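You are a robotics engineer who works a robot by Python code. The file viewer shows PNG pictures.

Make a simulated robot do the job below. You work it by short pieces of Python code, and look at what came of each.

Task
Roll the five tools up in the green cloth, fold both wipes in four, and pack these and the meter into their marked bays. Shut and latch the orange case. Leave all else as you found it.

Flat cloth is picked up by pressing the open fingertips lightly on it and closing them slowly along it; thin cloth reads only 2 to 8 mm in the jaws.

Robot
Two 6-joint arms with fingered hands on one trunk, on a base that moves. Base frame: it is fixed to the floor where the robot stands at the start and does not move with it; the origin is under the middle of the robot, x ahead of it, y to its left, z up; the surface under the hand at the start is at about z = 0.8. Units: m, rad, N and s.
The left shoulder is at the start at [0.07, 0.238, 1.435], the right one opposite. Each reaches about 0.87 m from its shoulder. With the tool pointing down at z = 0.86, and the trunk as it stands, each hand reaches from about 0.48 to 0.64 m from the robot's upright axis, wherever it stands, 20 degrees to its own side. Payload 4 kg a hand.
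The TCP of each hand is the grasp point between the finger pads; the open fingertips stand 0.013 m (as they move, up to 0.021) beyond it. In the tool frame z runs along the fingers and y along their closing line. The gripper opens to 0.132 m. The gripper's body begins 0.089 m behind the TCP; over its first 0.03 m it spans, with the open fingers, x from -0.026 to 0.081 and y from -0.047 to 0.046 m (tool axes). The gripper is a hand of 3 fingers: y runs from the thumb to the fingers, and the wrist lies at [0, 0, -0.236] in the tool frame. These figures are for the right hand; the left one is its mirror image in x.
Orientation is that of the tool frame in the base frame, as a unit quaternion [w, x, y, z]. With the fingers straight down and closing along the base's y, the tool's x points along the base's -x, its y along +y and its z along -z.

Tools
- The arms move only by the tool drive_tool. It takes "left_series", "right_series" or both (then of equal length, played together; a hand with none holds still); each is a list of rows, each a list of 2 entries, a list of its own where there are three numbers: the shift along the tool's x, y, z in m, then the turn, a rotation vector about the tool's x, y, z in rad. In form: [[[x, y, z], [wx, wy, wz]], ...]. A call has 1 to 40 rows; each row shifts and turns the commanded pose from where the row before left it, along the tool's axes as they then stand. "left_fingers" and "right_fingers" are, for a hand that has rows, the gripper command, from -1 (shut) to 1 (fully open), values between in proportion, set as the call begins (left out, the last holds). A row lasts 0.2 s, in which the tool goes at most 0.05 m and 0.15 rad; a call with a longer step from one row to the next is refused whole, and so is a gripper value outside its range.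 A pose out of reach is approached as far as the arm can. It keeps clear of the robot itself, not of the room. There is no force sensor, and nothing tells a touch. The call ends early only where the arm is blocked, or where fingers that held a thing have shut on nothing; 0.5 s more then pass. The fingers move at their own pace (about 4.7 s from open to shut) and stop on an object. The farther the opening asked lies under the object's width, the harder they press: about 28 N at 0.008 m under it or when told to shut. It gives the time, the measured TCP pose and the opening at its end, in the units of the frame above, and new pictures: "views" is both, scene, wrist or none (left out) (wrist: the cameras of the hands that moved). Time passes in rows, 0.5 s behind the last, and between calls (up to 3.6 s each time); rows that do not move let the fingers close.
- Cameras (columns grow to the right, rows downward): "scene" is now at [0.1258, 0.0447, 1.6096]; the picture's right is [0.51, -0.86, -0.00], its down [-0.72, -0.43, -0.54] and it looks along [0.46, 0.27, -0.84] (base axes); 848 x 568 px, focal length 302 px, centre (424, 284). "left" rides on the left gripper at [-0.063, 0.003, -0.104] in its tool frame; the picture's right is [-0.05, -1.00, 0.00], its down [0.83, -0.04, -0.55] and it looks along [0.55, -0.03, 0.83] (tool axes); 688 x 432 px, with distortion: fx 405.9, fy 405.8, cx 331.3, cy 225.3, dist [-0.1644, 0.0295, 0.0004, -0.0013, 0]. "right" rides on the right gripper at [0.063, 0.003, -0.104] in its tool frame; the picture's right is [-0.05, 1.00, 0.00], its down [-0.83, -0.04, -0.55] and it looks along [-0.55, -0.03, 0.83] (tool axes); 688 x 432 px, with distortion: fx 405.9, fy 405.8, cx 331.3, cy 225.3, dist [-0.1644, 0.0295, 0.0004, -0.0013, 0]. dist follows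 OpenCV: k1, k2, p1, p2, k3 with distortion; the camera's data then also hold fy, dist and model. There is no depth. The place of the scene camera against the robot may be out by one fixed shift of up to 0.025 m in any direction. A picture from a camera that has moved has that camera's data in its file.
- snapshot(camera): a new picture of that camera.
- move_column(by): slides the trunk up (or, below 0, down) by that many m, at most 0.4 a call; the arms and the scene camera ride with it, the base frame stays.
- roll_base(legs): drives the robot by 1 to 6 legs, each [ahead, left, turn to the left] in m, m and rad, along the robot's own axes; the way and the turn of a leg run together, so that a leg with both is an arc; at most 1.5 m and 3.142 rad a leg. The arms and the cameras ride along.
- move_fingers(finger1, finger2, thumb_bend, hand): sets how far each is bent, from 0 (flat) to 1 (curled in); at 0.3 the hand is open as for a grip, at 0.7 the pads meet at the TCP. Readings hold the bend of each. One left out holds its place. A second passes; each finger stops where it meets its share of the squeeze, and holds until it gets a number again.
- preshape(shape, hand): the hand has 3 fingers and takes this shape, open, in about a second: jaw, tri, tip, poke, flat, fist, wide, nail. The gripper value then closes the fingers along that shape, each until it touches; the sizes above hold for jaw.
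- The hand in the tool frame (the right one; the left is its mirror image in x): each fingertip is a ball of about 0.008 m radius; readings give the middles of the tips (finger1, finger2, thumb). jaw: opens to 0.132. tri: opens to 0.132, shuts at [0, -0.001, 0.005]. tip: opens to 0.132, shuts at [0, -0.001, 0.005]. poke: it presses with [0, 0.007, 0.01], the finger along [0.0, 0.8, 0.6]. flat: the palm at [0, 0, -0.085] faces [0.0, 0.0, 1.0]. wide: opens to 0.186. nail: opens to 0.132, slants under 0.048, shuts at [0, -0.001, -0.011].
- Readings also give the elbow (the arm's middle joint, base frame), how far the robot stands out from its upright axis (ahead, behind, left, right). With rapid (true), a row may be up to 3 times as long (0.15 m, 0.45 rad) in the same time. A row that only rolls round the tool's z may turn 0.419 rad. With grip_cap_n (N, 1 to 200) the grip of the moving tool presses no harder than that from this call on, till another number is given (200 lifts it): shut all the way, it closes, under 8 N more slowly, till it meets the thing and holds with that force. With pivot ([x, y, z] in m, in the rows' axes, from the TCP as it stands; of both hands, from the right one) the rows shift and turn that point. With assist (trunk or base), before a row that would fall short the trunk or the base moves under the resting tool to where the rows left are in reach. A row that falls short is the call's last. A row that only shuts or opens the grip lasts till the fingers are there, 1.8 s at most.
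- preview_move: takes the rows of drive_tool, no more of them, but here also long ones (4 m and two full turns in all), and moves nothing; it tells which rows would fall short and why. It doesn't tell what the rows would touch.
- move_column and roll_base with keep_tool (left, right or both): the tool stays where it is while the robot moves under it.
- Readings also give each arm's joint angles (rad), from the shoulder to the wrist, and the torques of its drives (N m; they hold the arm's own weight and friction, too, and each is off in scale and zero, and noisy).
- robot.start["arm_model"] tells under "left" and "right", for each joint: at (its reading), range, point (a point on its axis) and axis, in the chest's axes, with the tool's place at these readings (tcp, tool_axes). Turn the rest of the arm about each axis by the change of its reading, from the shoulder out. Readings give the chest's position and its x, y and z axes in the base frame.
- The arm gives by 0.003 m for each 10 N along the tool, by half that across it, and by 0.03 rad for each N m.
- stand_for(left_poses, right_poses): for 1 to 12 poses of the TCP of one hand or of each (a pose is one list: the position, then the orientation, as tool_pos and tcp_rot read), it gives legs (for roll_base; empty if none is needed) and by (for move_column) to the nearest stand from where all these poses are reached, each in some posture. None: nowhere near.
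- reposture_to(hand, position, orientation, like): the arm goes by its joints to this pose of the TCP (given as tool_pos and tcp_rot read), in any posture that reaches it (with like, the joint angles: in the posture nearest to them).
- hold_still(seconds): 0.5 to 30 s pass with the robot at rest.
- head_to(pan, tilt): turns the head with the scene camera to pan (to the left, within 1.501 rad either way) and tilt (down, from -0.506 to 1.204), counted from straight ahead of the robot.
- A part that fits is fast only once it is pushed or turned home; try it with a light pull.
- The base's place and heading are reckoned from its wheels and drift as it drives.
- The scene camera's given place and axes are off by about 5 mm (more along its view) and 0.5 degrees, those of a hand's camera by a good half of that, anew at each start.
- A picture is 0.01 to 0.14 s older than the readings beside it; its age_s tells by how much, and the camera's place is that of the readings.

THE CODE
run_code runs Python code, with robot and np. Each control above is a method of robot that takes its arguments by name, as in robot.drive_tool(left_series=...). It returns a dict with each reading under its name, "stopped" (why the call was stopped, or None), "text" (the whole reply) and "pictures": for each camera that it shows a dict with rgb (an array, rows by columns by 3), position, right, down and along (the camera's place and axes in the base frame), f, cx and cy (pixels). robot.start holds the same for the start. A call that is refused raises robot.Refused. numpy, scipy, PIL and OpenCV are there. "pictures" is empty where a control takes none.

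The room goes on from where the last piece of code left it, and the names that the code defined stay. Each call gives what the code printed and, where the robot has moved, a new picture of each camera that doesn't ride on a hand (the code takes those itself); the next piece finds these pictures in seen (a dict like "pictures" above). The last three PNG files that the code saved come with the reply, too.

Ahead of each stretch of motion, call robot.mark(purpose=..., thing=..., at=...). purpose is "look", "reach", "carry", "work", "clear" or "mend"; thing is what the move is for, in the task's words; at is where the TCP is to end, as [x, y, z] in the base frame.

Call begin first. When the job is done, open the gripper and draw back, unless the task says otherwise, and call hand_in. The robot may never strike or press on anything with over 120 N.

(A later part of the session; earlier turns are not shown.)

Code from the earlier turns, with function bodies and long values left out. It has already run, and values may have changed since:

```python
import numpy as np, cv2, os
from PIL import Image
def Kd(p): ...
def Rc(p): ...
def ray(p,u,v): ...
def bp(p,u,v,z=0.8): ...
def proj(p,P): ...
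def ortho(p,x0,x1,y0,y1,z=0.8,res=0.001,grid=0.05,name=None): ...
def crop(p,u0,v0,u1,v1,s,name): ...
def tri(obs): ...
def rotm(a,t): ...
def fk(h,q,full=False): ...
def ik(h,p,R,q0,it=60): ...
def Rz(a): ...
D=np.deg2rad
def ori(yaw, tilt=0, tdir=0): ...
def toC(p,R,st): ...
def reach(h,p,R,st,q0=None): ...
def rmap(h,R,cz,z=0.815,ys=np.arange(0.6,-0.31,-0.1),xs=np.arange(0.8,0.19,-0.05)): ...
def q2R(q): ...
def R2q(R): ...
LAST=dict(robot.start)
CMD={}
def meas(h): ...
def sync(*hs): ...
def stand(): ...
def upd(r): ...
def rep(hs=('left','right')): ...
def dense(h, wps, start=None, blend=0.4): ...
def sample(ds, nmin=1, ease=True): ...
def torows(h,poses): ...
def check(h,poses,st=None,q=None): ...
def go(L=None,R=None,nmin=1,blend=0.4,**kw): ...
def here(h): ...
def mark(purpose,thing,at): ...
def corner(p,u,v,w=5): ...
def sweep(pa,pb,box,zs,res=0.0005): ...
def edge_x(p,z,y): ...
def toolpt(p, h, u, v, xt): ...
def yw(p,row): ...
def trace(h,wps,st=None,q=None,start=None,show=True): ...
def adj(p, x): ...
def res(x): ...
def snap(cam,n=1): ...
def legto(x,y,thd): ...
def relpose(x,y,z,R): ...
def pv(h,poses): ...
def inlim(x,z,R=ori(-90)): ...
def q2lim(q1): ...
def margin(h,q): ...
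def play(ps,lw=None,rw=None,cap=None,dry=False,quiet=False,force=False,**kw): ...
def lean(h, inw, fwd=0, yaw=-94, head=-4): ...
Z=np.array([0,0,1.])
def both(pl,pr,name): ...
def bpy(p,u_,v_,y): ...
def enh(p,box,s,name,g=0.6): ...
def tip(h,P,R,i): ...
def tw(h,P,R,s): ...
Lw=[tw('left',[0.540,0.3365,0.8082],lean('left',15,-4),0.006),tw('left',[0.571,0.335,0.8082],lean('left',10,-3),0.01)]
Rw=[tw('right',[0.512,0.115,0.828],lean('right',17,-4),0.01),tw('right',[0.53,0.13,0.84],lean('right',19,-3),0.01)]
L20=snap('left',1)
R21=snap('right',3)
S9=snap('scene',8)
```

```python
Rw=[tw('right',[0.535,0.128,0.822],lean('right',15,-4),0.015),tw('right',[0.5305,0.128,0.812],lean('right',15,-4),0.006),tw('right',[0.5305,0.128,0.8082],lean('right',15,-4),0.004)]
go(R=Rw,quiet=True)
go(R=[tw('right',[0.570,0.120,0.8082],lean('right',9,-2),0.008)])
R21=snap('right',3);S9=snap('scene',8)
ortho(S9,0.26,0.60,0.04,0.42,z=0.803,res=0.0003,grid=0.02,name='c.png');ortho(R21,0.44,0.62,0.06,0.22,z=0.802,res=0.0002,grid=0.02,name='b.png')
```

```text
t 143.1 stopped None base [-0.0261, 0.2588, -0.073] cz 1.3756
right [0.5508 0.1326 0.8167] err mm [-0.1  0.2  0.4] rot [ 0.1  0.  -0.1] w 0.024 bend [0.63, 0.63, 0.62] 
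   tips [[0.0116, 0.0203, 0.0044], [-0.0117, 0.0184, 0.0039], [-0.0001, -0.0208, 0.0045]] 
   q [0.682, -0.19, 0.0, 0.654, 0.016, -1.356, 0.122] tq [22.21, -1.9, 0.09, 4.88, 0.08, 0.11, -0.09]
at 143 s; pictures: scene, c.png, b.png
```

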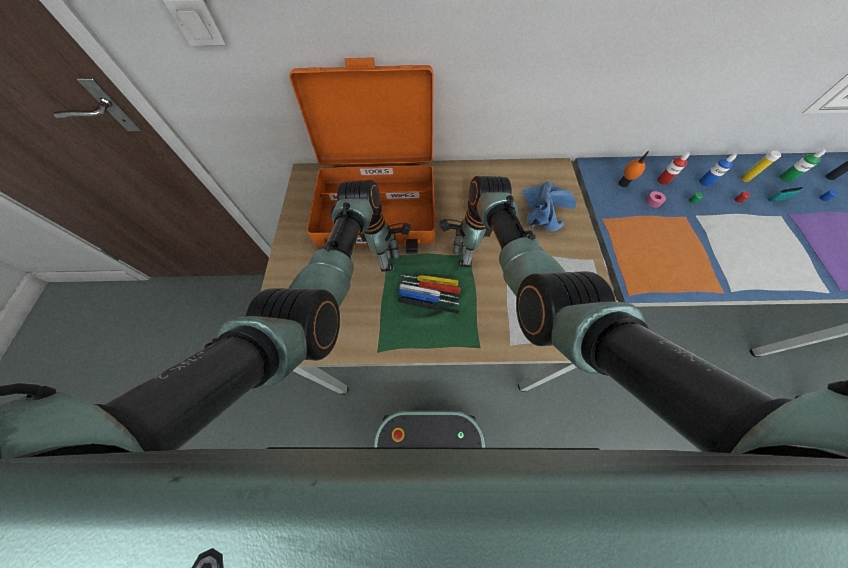

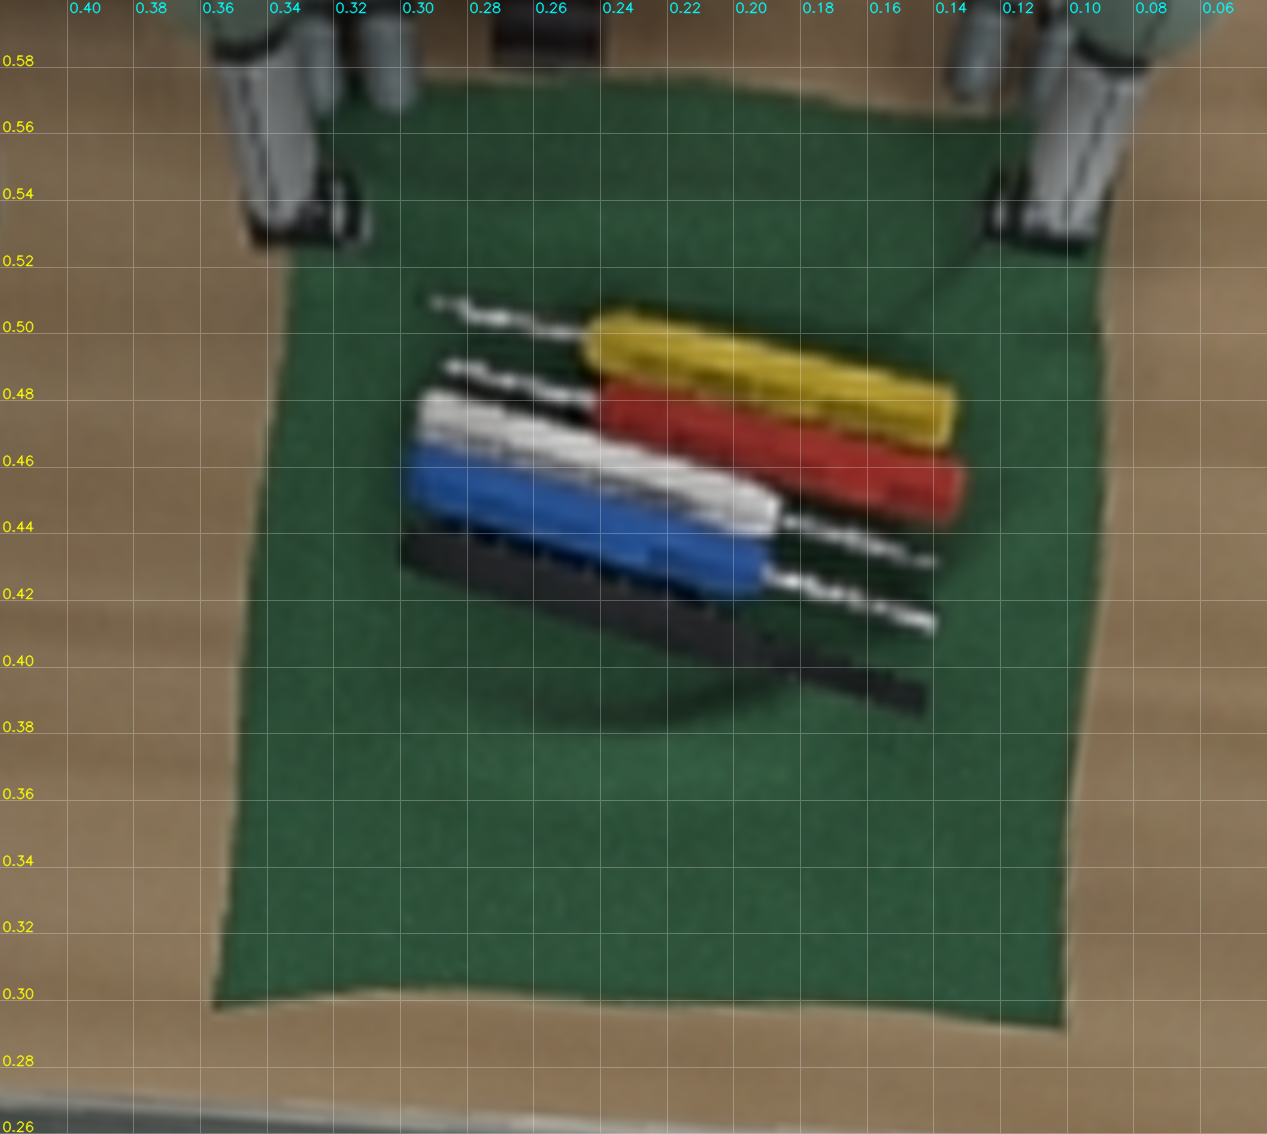

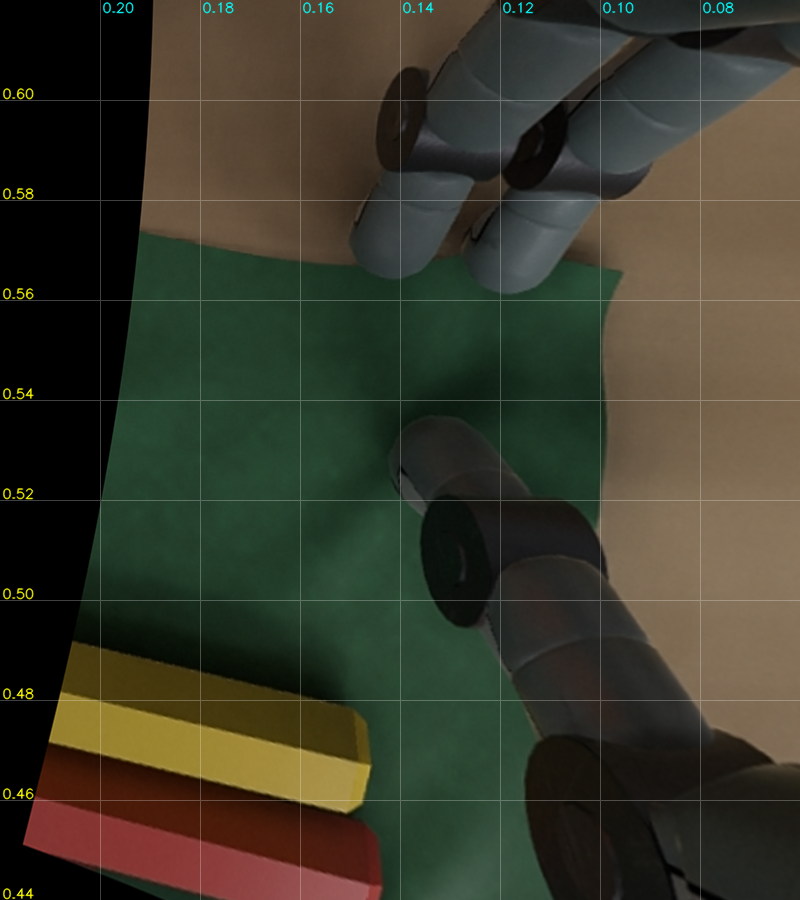

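```python
mark('mend','five tools',[0.451,0.228,0.817])
a,b=CMD['left'][0],CMD['right'][0]
go(L=[(a+0.02*Z,None,0.012),(a+[-0.06,0.09,0.07],lean('left',8,0,-70),0.04)],R=[(b+0.02*Z,None,0.012),([0.515,0.085,0.875],lean('right',6,0,-98),0.04)],rw=0.113,quiet=True)
upd(robot.roll_base(legs=[legto(-0.08,0.405,-4)]));sync();rep(['right'])
go(R=[([0.451,0.228,0.85],ori(-100),0.02)])
R22=snap('right',2);ortho(R22,0.36,0.54,0.08,0.33,z=0.809,res=0.00025,grid=0.02,name='c.png')
```

```text
t 146.7 stopped None base [-0.0809, 0.4085, -0.073] cz 1.3756
right [0.4612 0.2352 0.875 ] err mm [0. 0. 0.] rot [0. 0. 0.] w 0.1098 bend [0.36, 0.36, 0.37] 
   tips [[0.0122, 0.0642, 0.0047], [-0.0119, 0.0636, 0.0046], [0.0, -0.065, 0.0038]] 
   q [0.438, -0.169, 0.0, 1.25, -0.052, -1.682, 0.14] tq [20.52, -1.67, -0.03, 5.27, 0.15, 0.12, -0.01]
t 147.5 stopped None base [-0.081, 0.4085, -0.073] cz 1.3756
right [0.452  0.2277 0.8509] err mm [ 1.  -0.3  0.9] rot [0.6 0.  0. ] w 0.1098 bend [0.36, 0.36, 0.37] 
   tips [[0.0122, 0.0642, 0.0047], [-0.0119, 0.0636, 0.0046], [0.0, -0.065, 0.0038]] 
   q [0.41, -0.197, 0.0, 1.215, -0.171, -1.628, 0.175] tq [19.33, -2.26, 0.15, 5.86, 0.01, 0.07, -0.06]
at 147 s; pictures: scene, c.png
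```

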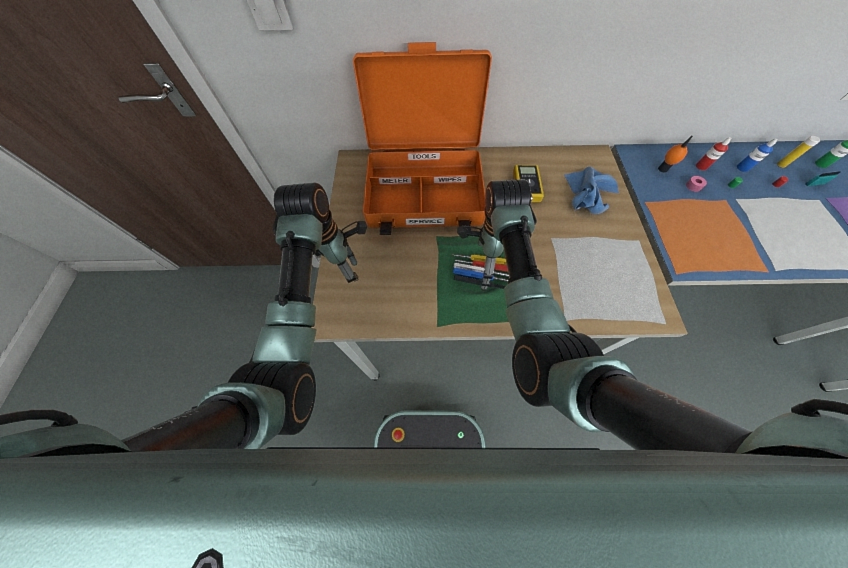

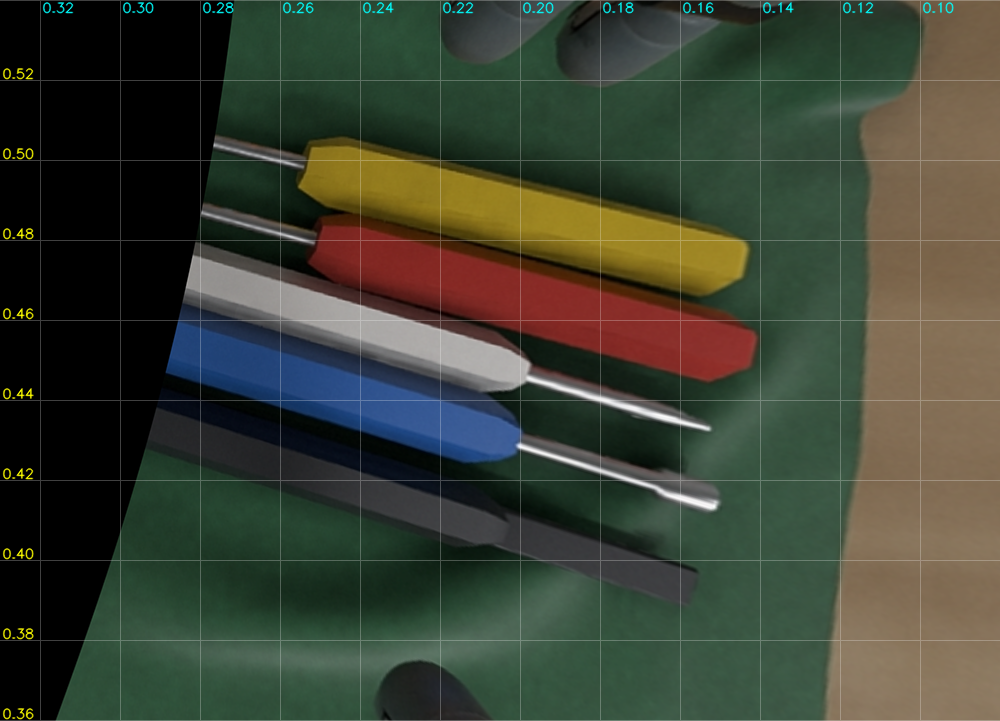

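```python
sync('right')
go(R=[([0.4545,0.226,0.835],lean('right',0,0,-103),0.012),([0.4545,0.226,0.8172],None,0.008)],quiet=True)
go(R=[([0.444,0.227,0.8170],lean('right',1.5,0,-98),0.002)],rw=0.080,cap=14,quiet=True)
R23=snap('right',1)
go(R=[([0.428,0.229,0.8168],lean('right',3,0,-93),0.004)],rw=0.063)
R24=snap('right',1);both(R23,R24,'a.png')
```

```text
right 6 rows; margin, ik err, q (np.float64(-0.007), np.float64(0.0), array([ 0.33, -0.18,  0.  ,  1.21, -0.12, -1.55,  0.04]))
right hand would fall short: row 5 (row 5: the arm would meet the robot's body; short by 0.003 m and 0.017 rad; the last pose is in reach with the trunk moved by 0.05 m; with assist the robot looks for a place from which the rows are in reach)
right fingertips at the last pose, as now bent (base frame): [[0.477, 0.238, 0.813], [0.476, 0.214, 0.812], [0.379, 0.231, 0.813]]
Traceback (most recent call last):
  File "code67", line 6, in <module>
    go(R=[([0.428,0.229,0.8168],lean('right',3,0,-93),0.004)],rw=0.063)
    ~~^^^^^^^^^^^^^^^^^^^^^^^^^^^^^^^^^^^^^^^^^^^^^^^^^^^^^^^^^^^^^^^^^
  File "code7", line 81, in go
    return play(sample(ds,nmin),**kw)
  File "code50", line 12, in play
    if not ok and not force: raise RuntimeError('not reachable')
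                             ^^^^^^^^^^^^^^^^^^^^^^^^^^^^^^^^^^^
RuntimeError: not reachable
at 151 s; pictures: scene
```

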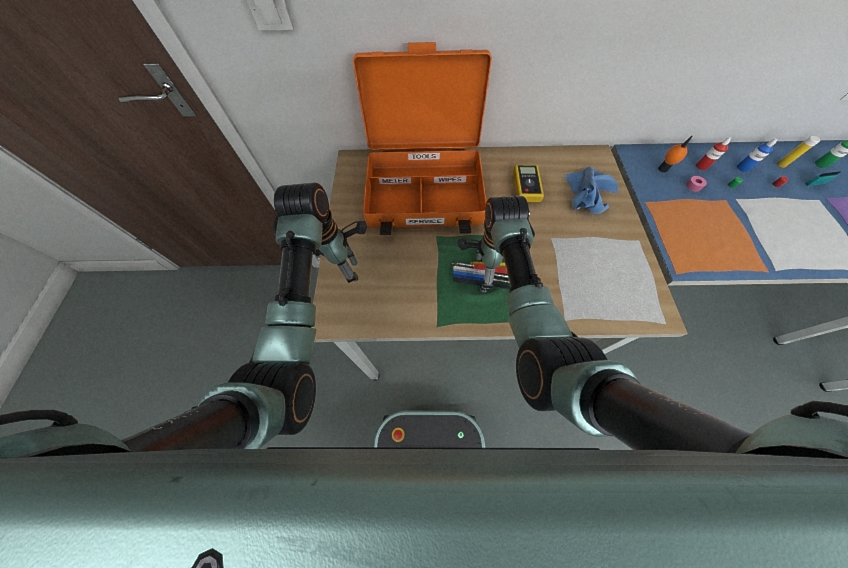

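```python
go(R=[([0.428,0.228,0.8172],lean('right',5.5,0,-93),0.004)],rw=0.063)
R24=snap('right',1);both(R23,R24,'a.png')
```

```text
t 152.2 stopped None base [-0.081, 0.4085, -0.073] cz 1.3756
right [0.4285 0.2275 0.8174] err mm [ 0.5 -0.5  0.2] rot [-0.2  0.  -0. ] w 0.063 bend [0.51, 0.51, 0.51] 
   tips [[0.0121, 0.0393, 0.0051], [-0.0123, 0.0404, 0.0046], [0.0002, -0.0416, 0.0043]] 
   q [0.326, -0.154, 0.0, 1.236, -0.054, -1.559, 0.033] tq [17.95, -2.21, 0.07, 4.96, 0.1, -0.06, -0.01]
at 152 s; pictures: scene, a.png
```

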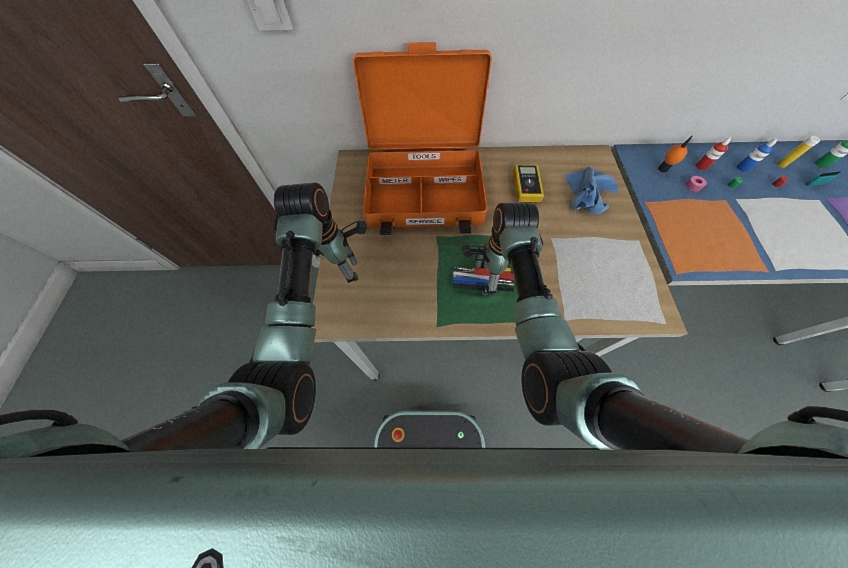

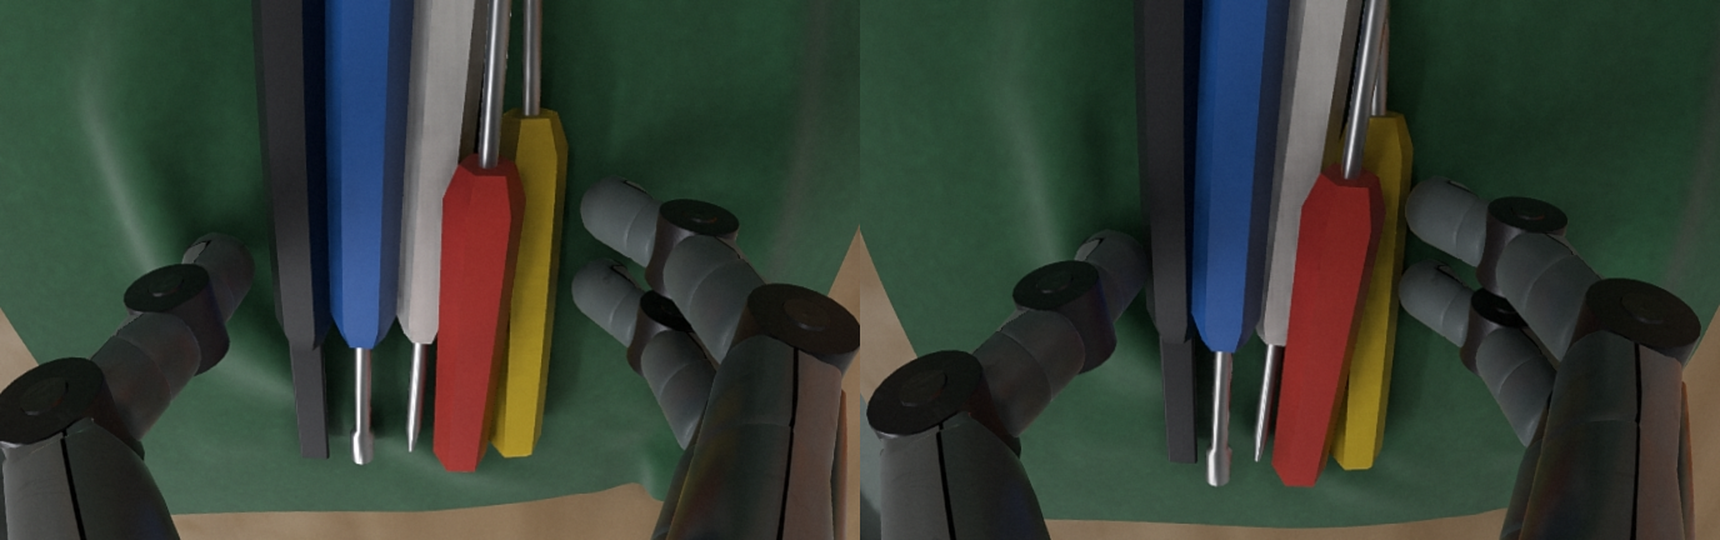

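```python
go(R=[([0.4195,0.228,0.8172],lean('right',6,0,-92.5),0.002)],rw=0.047)
R25=snap('right',1);crop(R25,0,0,688,432,2,'a.png')
```

```text
t 154.0 stopped None base [-0.081, 0.4085, -0.073] cz 1.3756
right [0.4196 0.2276 0.8169] err mm [ 0.1 -0.4 -0.3] rot [-0.2  0.   0.1] w 0.0474 bend [0.56, 0.56, 0.56] 
   tips [[0.0122, 0.0313, 0.0054], [-0.0112, 0.031, 0.0049], [-0.0005, -0.0328, 0.004]] 
   q [0.297, -0.152, 0.0, 1.278, -0.045, -1.571, 0.019] tq [17.47, -1.31, -0.07, 5.1, 0.11, 0.05, -0.01]
at 155 s; pictures: scene, a.png
```

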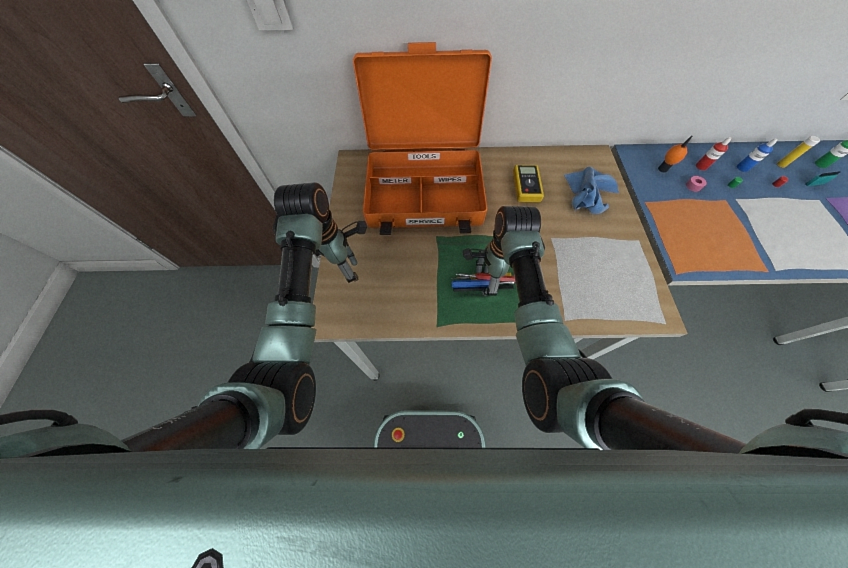

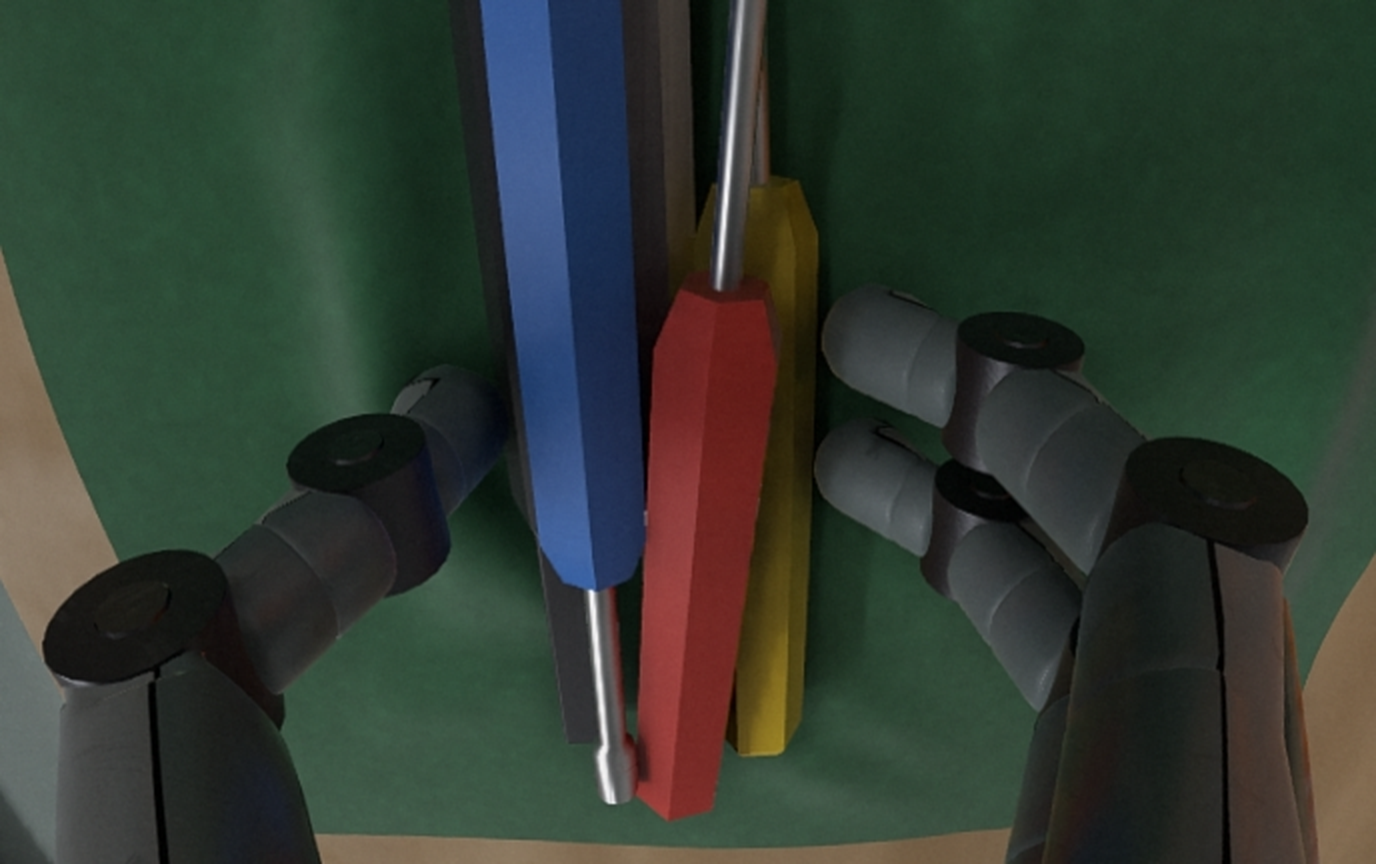

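```python
mark('clear','five tools',[0.43,0.23,0.87])
go(R=here('right'),rw=0.061,quiet=True)
go(R=[(CMD['right'][0]+0.04*Z,lean('right',9,0,-92.5),0.02)],quiet=True)
mark('reach','green cloth',[0.305,0.14,0.813])
pl,Rl=relpose(0.583,0.12,0.868,ori(0,3,-90));pr,Rr=relpose(0.583,-0.12,0.868,ori(-180,3,90))
go(L=[(pl+[-0.02,0.04,0.01],Rz(D(-35))@Rl,0.04),(pl,Rl,0.04)],R=[(pr+[-0.02,-0.03,0.005],lean('right',6,0,-140),0.04),(pr,Rr,0.04)],lw=0.030,rw=0.030,quiet=True)
upd(robot.roll_base(legs=[legto(-0.279,0.255,-1.5)]));sync();rep()
L21=snap('left',2);R26=snap('right',2);both(L21,R26,'a.png')
a=ortho(L21,0.25,0.38,0.25,0.41,z=0.8015,res=0.0002,grid=0.02);b=ortho(R26,0.25,0.38,0.07,0.23,z=0.8015,res=0.0002,grid=0.02)
Image.fromarray(np.concatenate([a,b],1)).save('b.png')
```

```text
t 164.2 stopped None base [-0.2716, 0.2548, -0.019] cz 1.3756
left [0.3181 0.3623 0.867 ] err mm [0. 0. 0.] rot [0. 0. 0.] w 0.0298 bend [0.61, 0.61, 0.61] 
   tips [[-0.012, 0.0231, 0.0056], [0.0119, 0.0231, 0.0062], [0.0001, -0.024, 0.0041]] 
   q [0.606, -0.209, 0.0, 0.953, -0.122, -1.562, 1.688] tq [11.2, -3.63, -0.83, 5.91, 0.18, 0.22, 0.02]
right [0.3123 0.1235 0.868 ] err mm [0. 0. 0.] rot [0. 0. 0.] w 0.0314 bend [0.61, 0.61, 0.61] 
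   tips [[0.012, 0.0219, 0.0053], [-0.0121, 0.0229, 0.0049], [0.0001, -0.0238, 0.0038]] 
   q [0.586, -0.199, 0.0, 0.99, -0.115, -1.574, 1.681] tq [23.02, -1.82, 0.34, 4.9, 0.13, 0.11, -0.01]
at 164 s; pictures: scene, a.png, b.png
```

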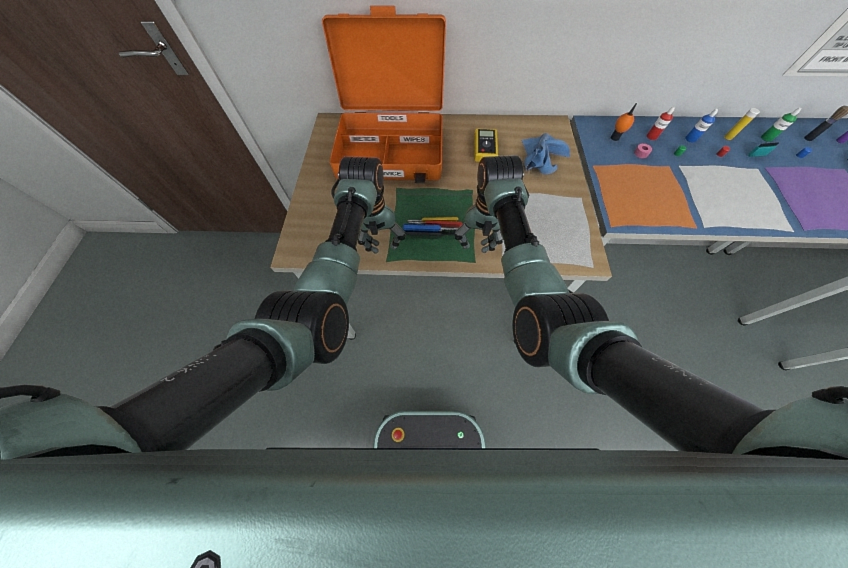

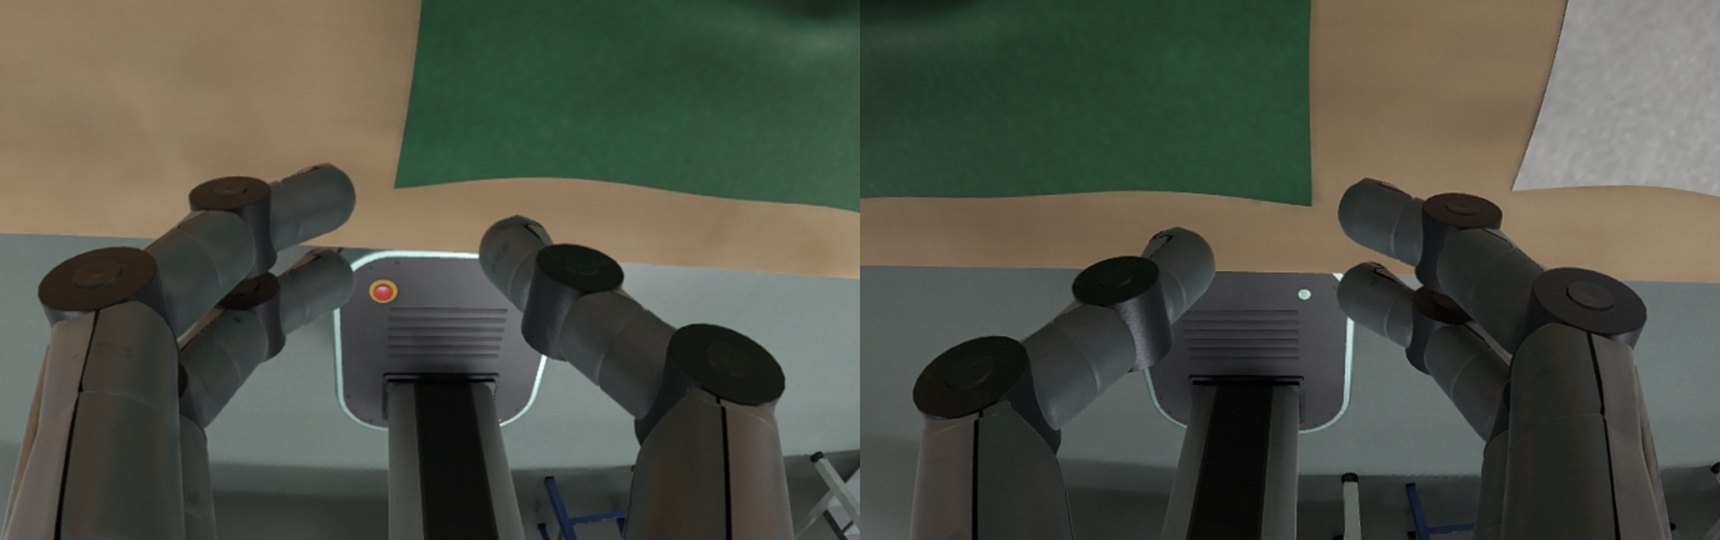

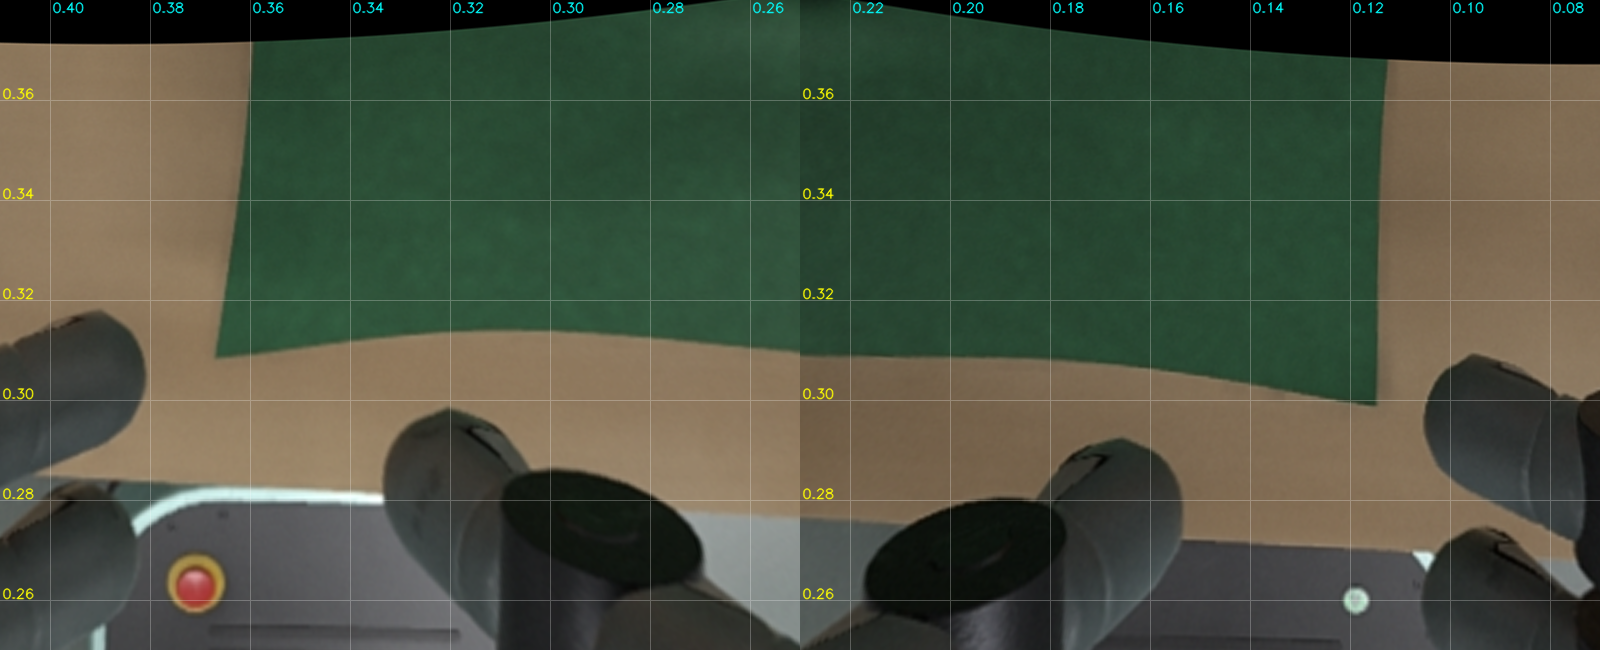

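```python
PL=np.array([0.320,0.3372,0.8124]);PR=np.array([0.3125,0.1425,0.8124])
RL=ori(1);RR=ori(-185)
dl=-RL[:,1];dr=-RR[:,1]
go(L=[(PL+0.015*Z,RL,0.02),(PL,None,0.006)],R=[(PR+0.015*Z,RR,0.02),(PR,None,0.006)])
go(L=[(PL+0.0165*dl,None,0.003)],R=[(PR+0.0165*dr,None,0.003)],lw=0,rw=0,cap=22)
L22=snap('left',1);R27=snap('right',1);both(L22,R27,'a.png')
S10=snap('scene',6);enh(S10,(360,170,510,290),10,'b.png',0.8)
```

```text
t 165.8 stopped None base [-0.2716, 0.2548, -0.019] cz 1.3758
left [0.3208 0.3372 0.8146] err mm [0.8 0.  2.2] rot [0.  0.  0.3] w 0.0304 bend [0.61, 0.61, 0.61] 
   tips [[-0.012, 0.0231, 0.0056], [0.0115, 0.0229, 0.0051], [0.0001, -0.024, 0.0041]] 
   q [0.738, -0.244, 0.0, 0.538, -0.188, -1.293, 1.827] tq [10.06, -4.54, -0.83, 4.61, 0.21, 0.31, 0.01]
right [0.3132 0.1428 0.8139] err mm [0.7 0.3 1.5] rot [ 0.   0.  -0.2] w 0.0317 bend [0.61, 0.61, 0.61] 
   tips [[0.012, 0.0219, 0.0053], [-0.0121, 0.0229, 0.0049], [0.0001, -0.0238, 0.0038]] 
   q [0.688, -0.229, 0.0, 0.632, -0.18, -1.335, 1.831] tq [21.89, -1.98, 0.02, 3.89, 0.15, 0.25, -0.03]
t 167.7 stopped None base [-0.2716, 0.2548, -0.019] cz 1.3757
left [0.3224 0.3211 0.8163] err mm [2.1 0.4 3.9] rot [-0.1 -0.2  0.1] w 0.0 bend [0.7, 0.71, 0.7] 
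   tips [[-0.0115, 0.0044, 0.0068], [0.0117, 0.0049, 0.0063], [-0.0006, -0.0081, 0.0067]] 
   q [0.794, -0.265, 0.0, 0.435, -0.194, -1.246, 1.862] tq [8.8, -5.87, -0.84, 4.06, 0.22, 0.53, -0.01]
right [0.3154 0.1595 0.8154] err mm [1.5 0.6 3. ] rot [ 0.2 -0.1 -0. ] w 0.0 bend [0.7, 0.71, 0.7] 
   tips [[0.0123, 0.0063, 0.0056], [-0.0124, 0.0038, 0.0063], [-0.0001, -0.0068, 0.0044]] 
   q [0.728, -0.251, 0.0, 0.555, -0.19, -1.3, 1.862] tq [19.68, -1.82, -0.26, 3.23, -0.06, 0.15, 0.02]
at 168 s; pictures: scene, a.png, b.png
```

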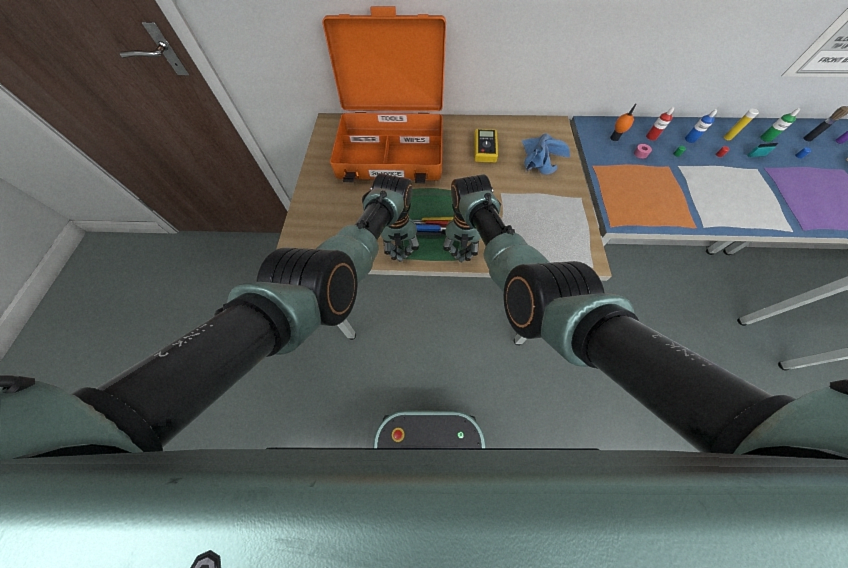

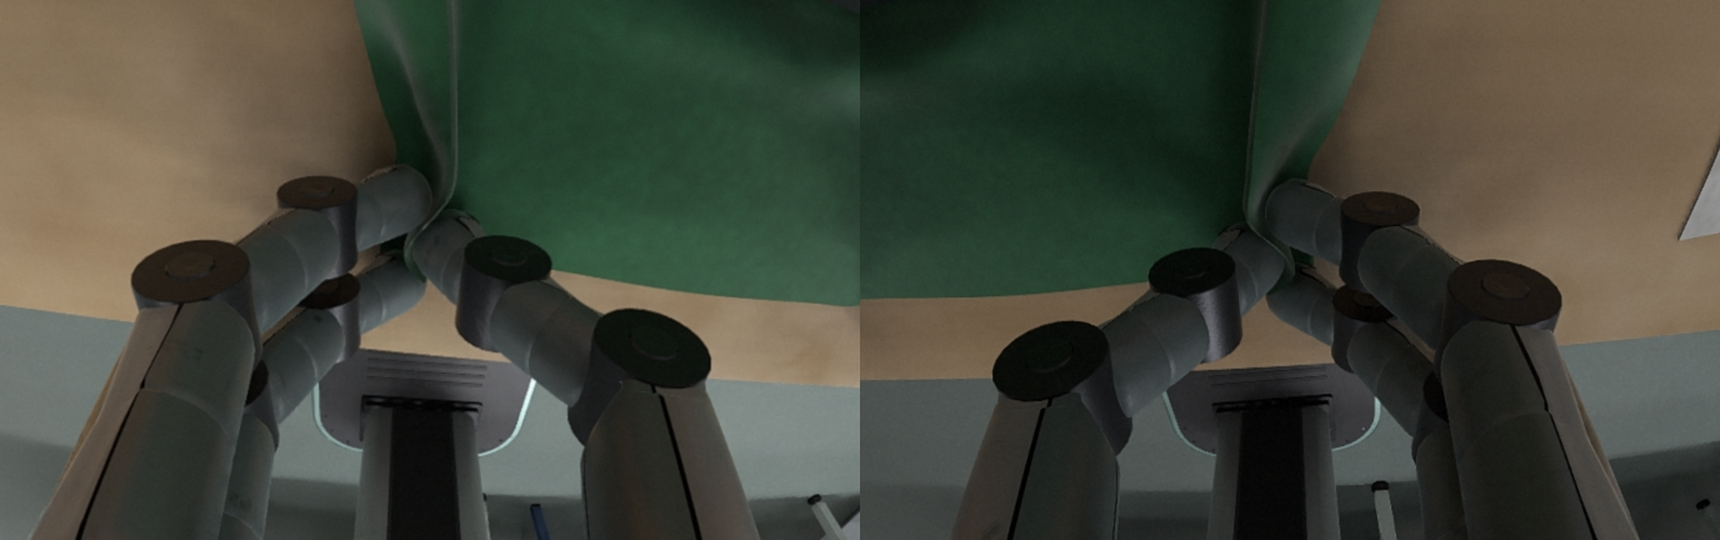

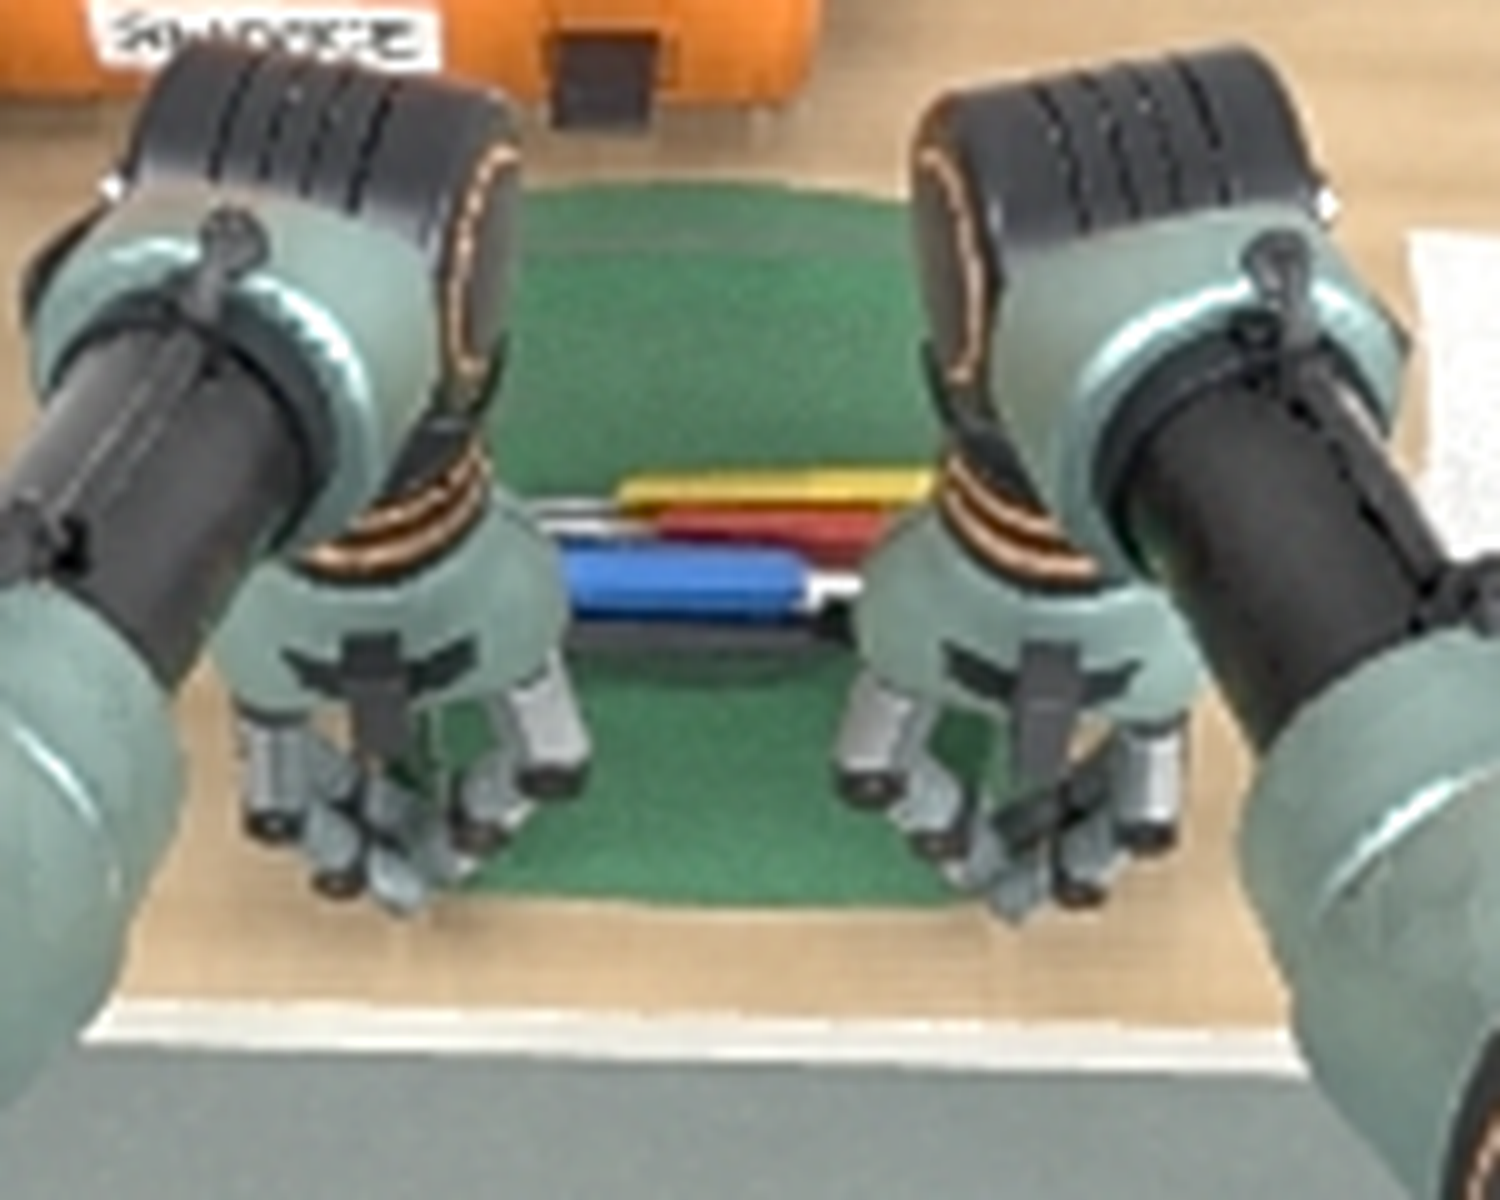

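```python
mark('work','green cloth',[0.28,0.24,0.83])
HD=-1.5;u=np.array([np.cos(D(HD)),np.sin(D(HD)),0]);v=np.array([-u[1],u[0],0])
def lnL(i,f=0,yaw=-1.5): return lean('left',i,f,yaw,HD)
def lnR(i,f=0,yaw=-181.5): return lean('right',i,f,yaw,HD)
A=np.array([0.321,0.3215,0]);B=np.array([0.314,0.159,0])
path=[(0,0.822,5),(-0.02,0.826,16),(-0.042,0.828,29)]
go(L=[(A+d*u+z*Z,lnL(i),0.006) for d,z,i in path],R=[(B+d*u+z*Z,lnR(i),0.006) for d,z,i in path])
S10=snap('scene',6);ortho(S10,0.22,0.62,0.04,0.44,z=0.803,res=0.0003,grid=0.02,name='c.png')
st=(-0.045,0.25,D(-1.5),1.3757)
for d,z,i,f in[(-0.042,0.828,29,0),(-0.042,0.828,32,0),(0.0,0.875,33,-10),(0.05,0.885,32,-20),(0.115,0.85,28,-28),(0.115,0.85,28,-35)]:
    q,e=reach('right',B+d*u+z*Z,lnR(i,f),st,np.array(LAST['right_joint angles']));print(d,i,f,round(margin('right',q),3),round(e,3),q.round(2))
```

```text
t 170.2 stopped None base [-0.2716, 0.2548, -0.019] cz 1.3756
left [0.2794 0.3226 0.8277] err mm [ 0.4  0.  -0.3] rot [0.  0.1 0.2] w 0.0 bend [0.71, 0.72, 0.7] 
   tips [[-0.0119, 0.0052, 0.0058], [0.0117, 0.0018, 0.0066], [-0.0002, -0.0057, 0.0049]] 
   q [0.463, -0.093, 0.0, 0.988, 0.428, -1.445, 1.552] tq [9.21, -2.05, -0.75, 6.5, 0.45, -0.06, -0.02]
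right [0.2723 0.1605 0.8274] err mm [ 0.3  0.4 -0.6] rot [-0.   0.2 -0.1] w 0.0 bend [0.71, 0.72, 0.7] 
   tips [[0.0123, 0.0063, 0.0056], [-0.0118, 0.0015, 0.0061], [-0.0007, -0.0049, 0.0052]] 
   q [0.433, -0.072, 0.0, 1.033, 0.442, -1.457, 1.564] tq [20.17, -0.77, 0.11, 5.25, 0.36, 0.02, -0.08]
-0.042 29 0 0.007 0.0 [-0.3  -0.17  0.    1.87  0.35 -1.59  1.53]
-0.042 32 0 0.051 0.0 [-0.3  -0.12  0.    1.85  0.44 -1.58  1.53]
0.0 33 -10 0.075 0.0 [-0.06 -0.1   0.    1.77  0.5  -1.84  1.73]
0.05 32 -20 0.059 0.0 [ 0.21 -0.08  0.    1.47  0.53 -1.95  1.83]
0.115 28 -28 0.18 0.0 [ 0.6  -0.08  0.    0.76  0.46 -1.79  1.76]
0.115 28 -35 0.227 0.0 [ 0.83 -0.07  0.    0.29  0.48 -1.68  1.71]
at 171 s; pictures: scene, c.png
```

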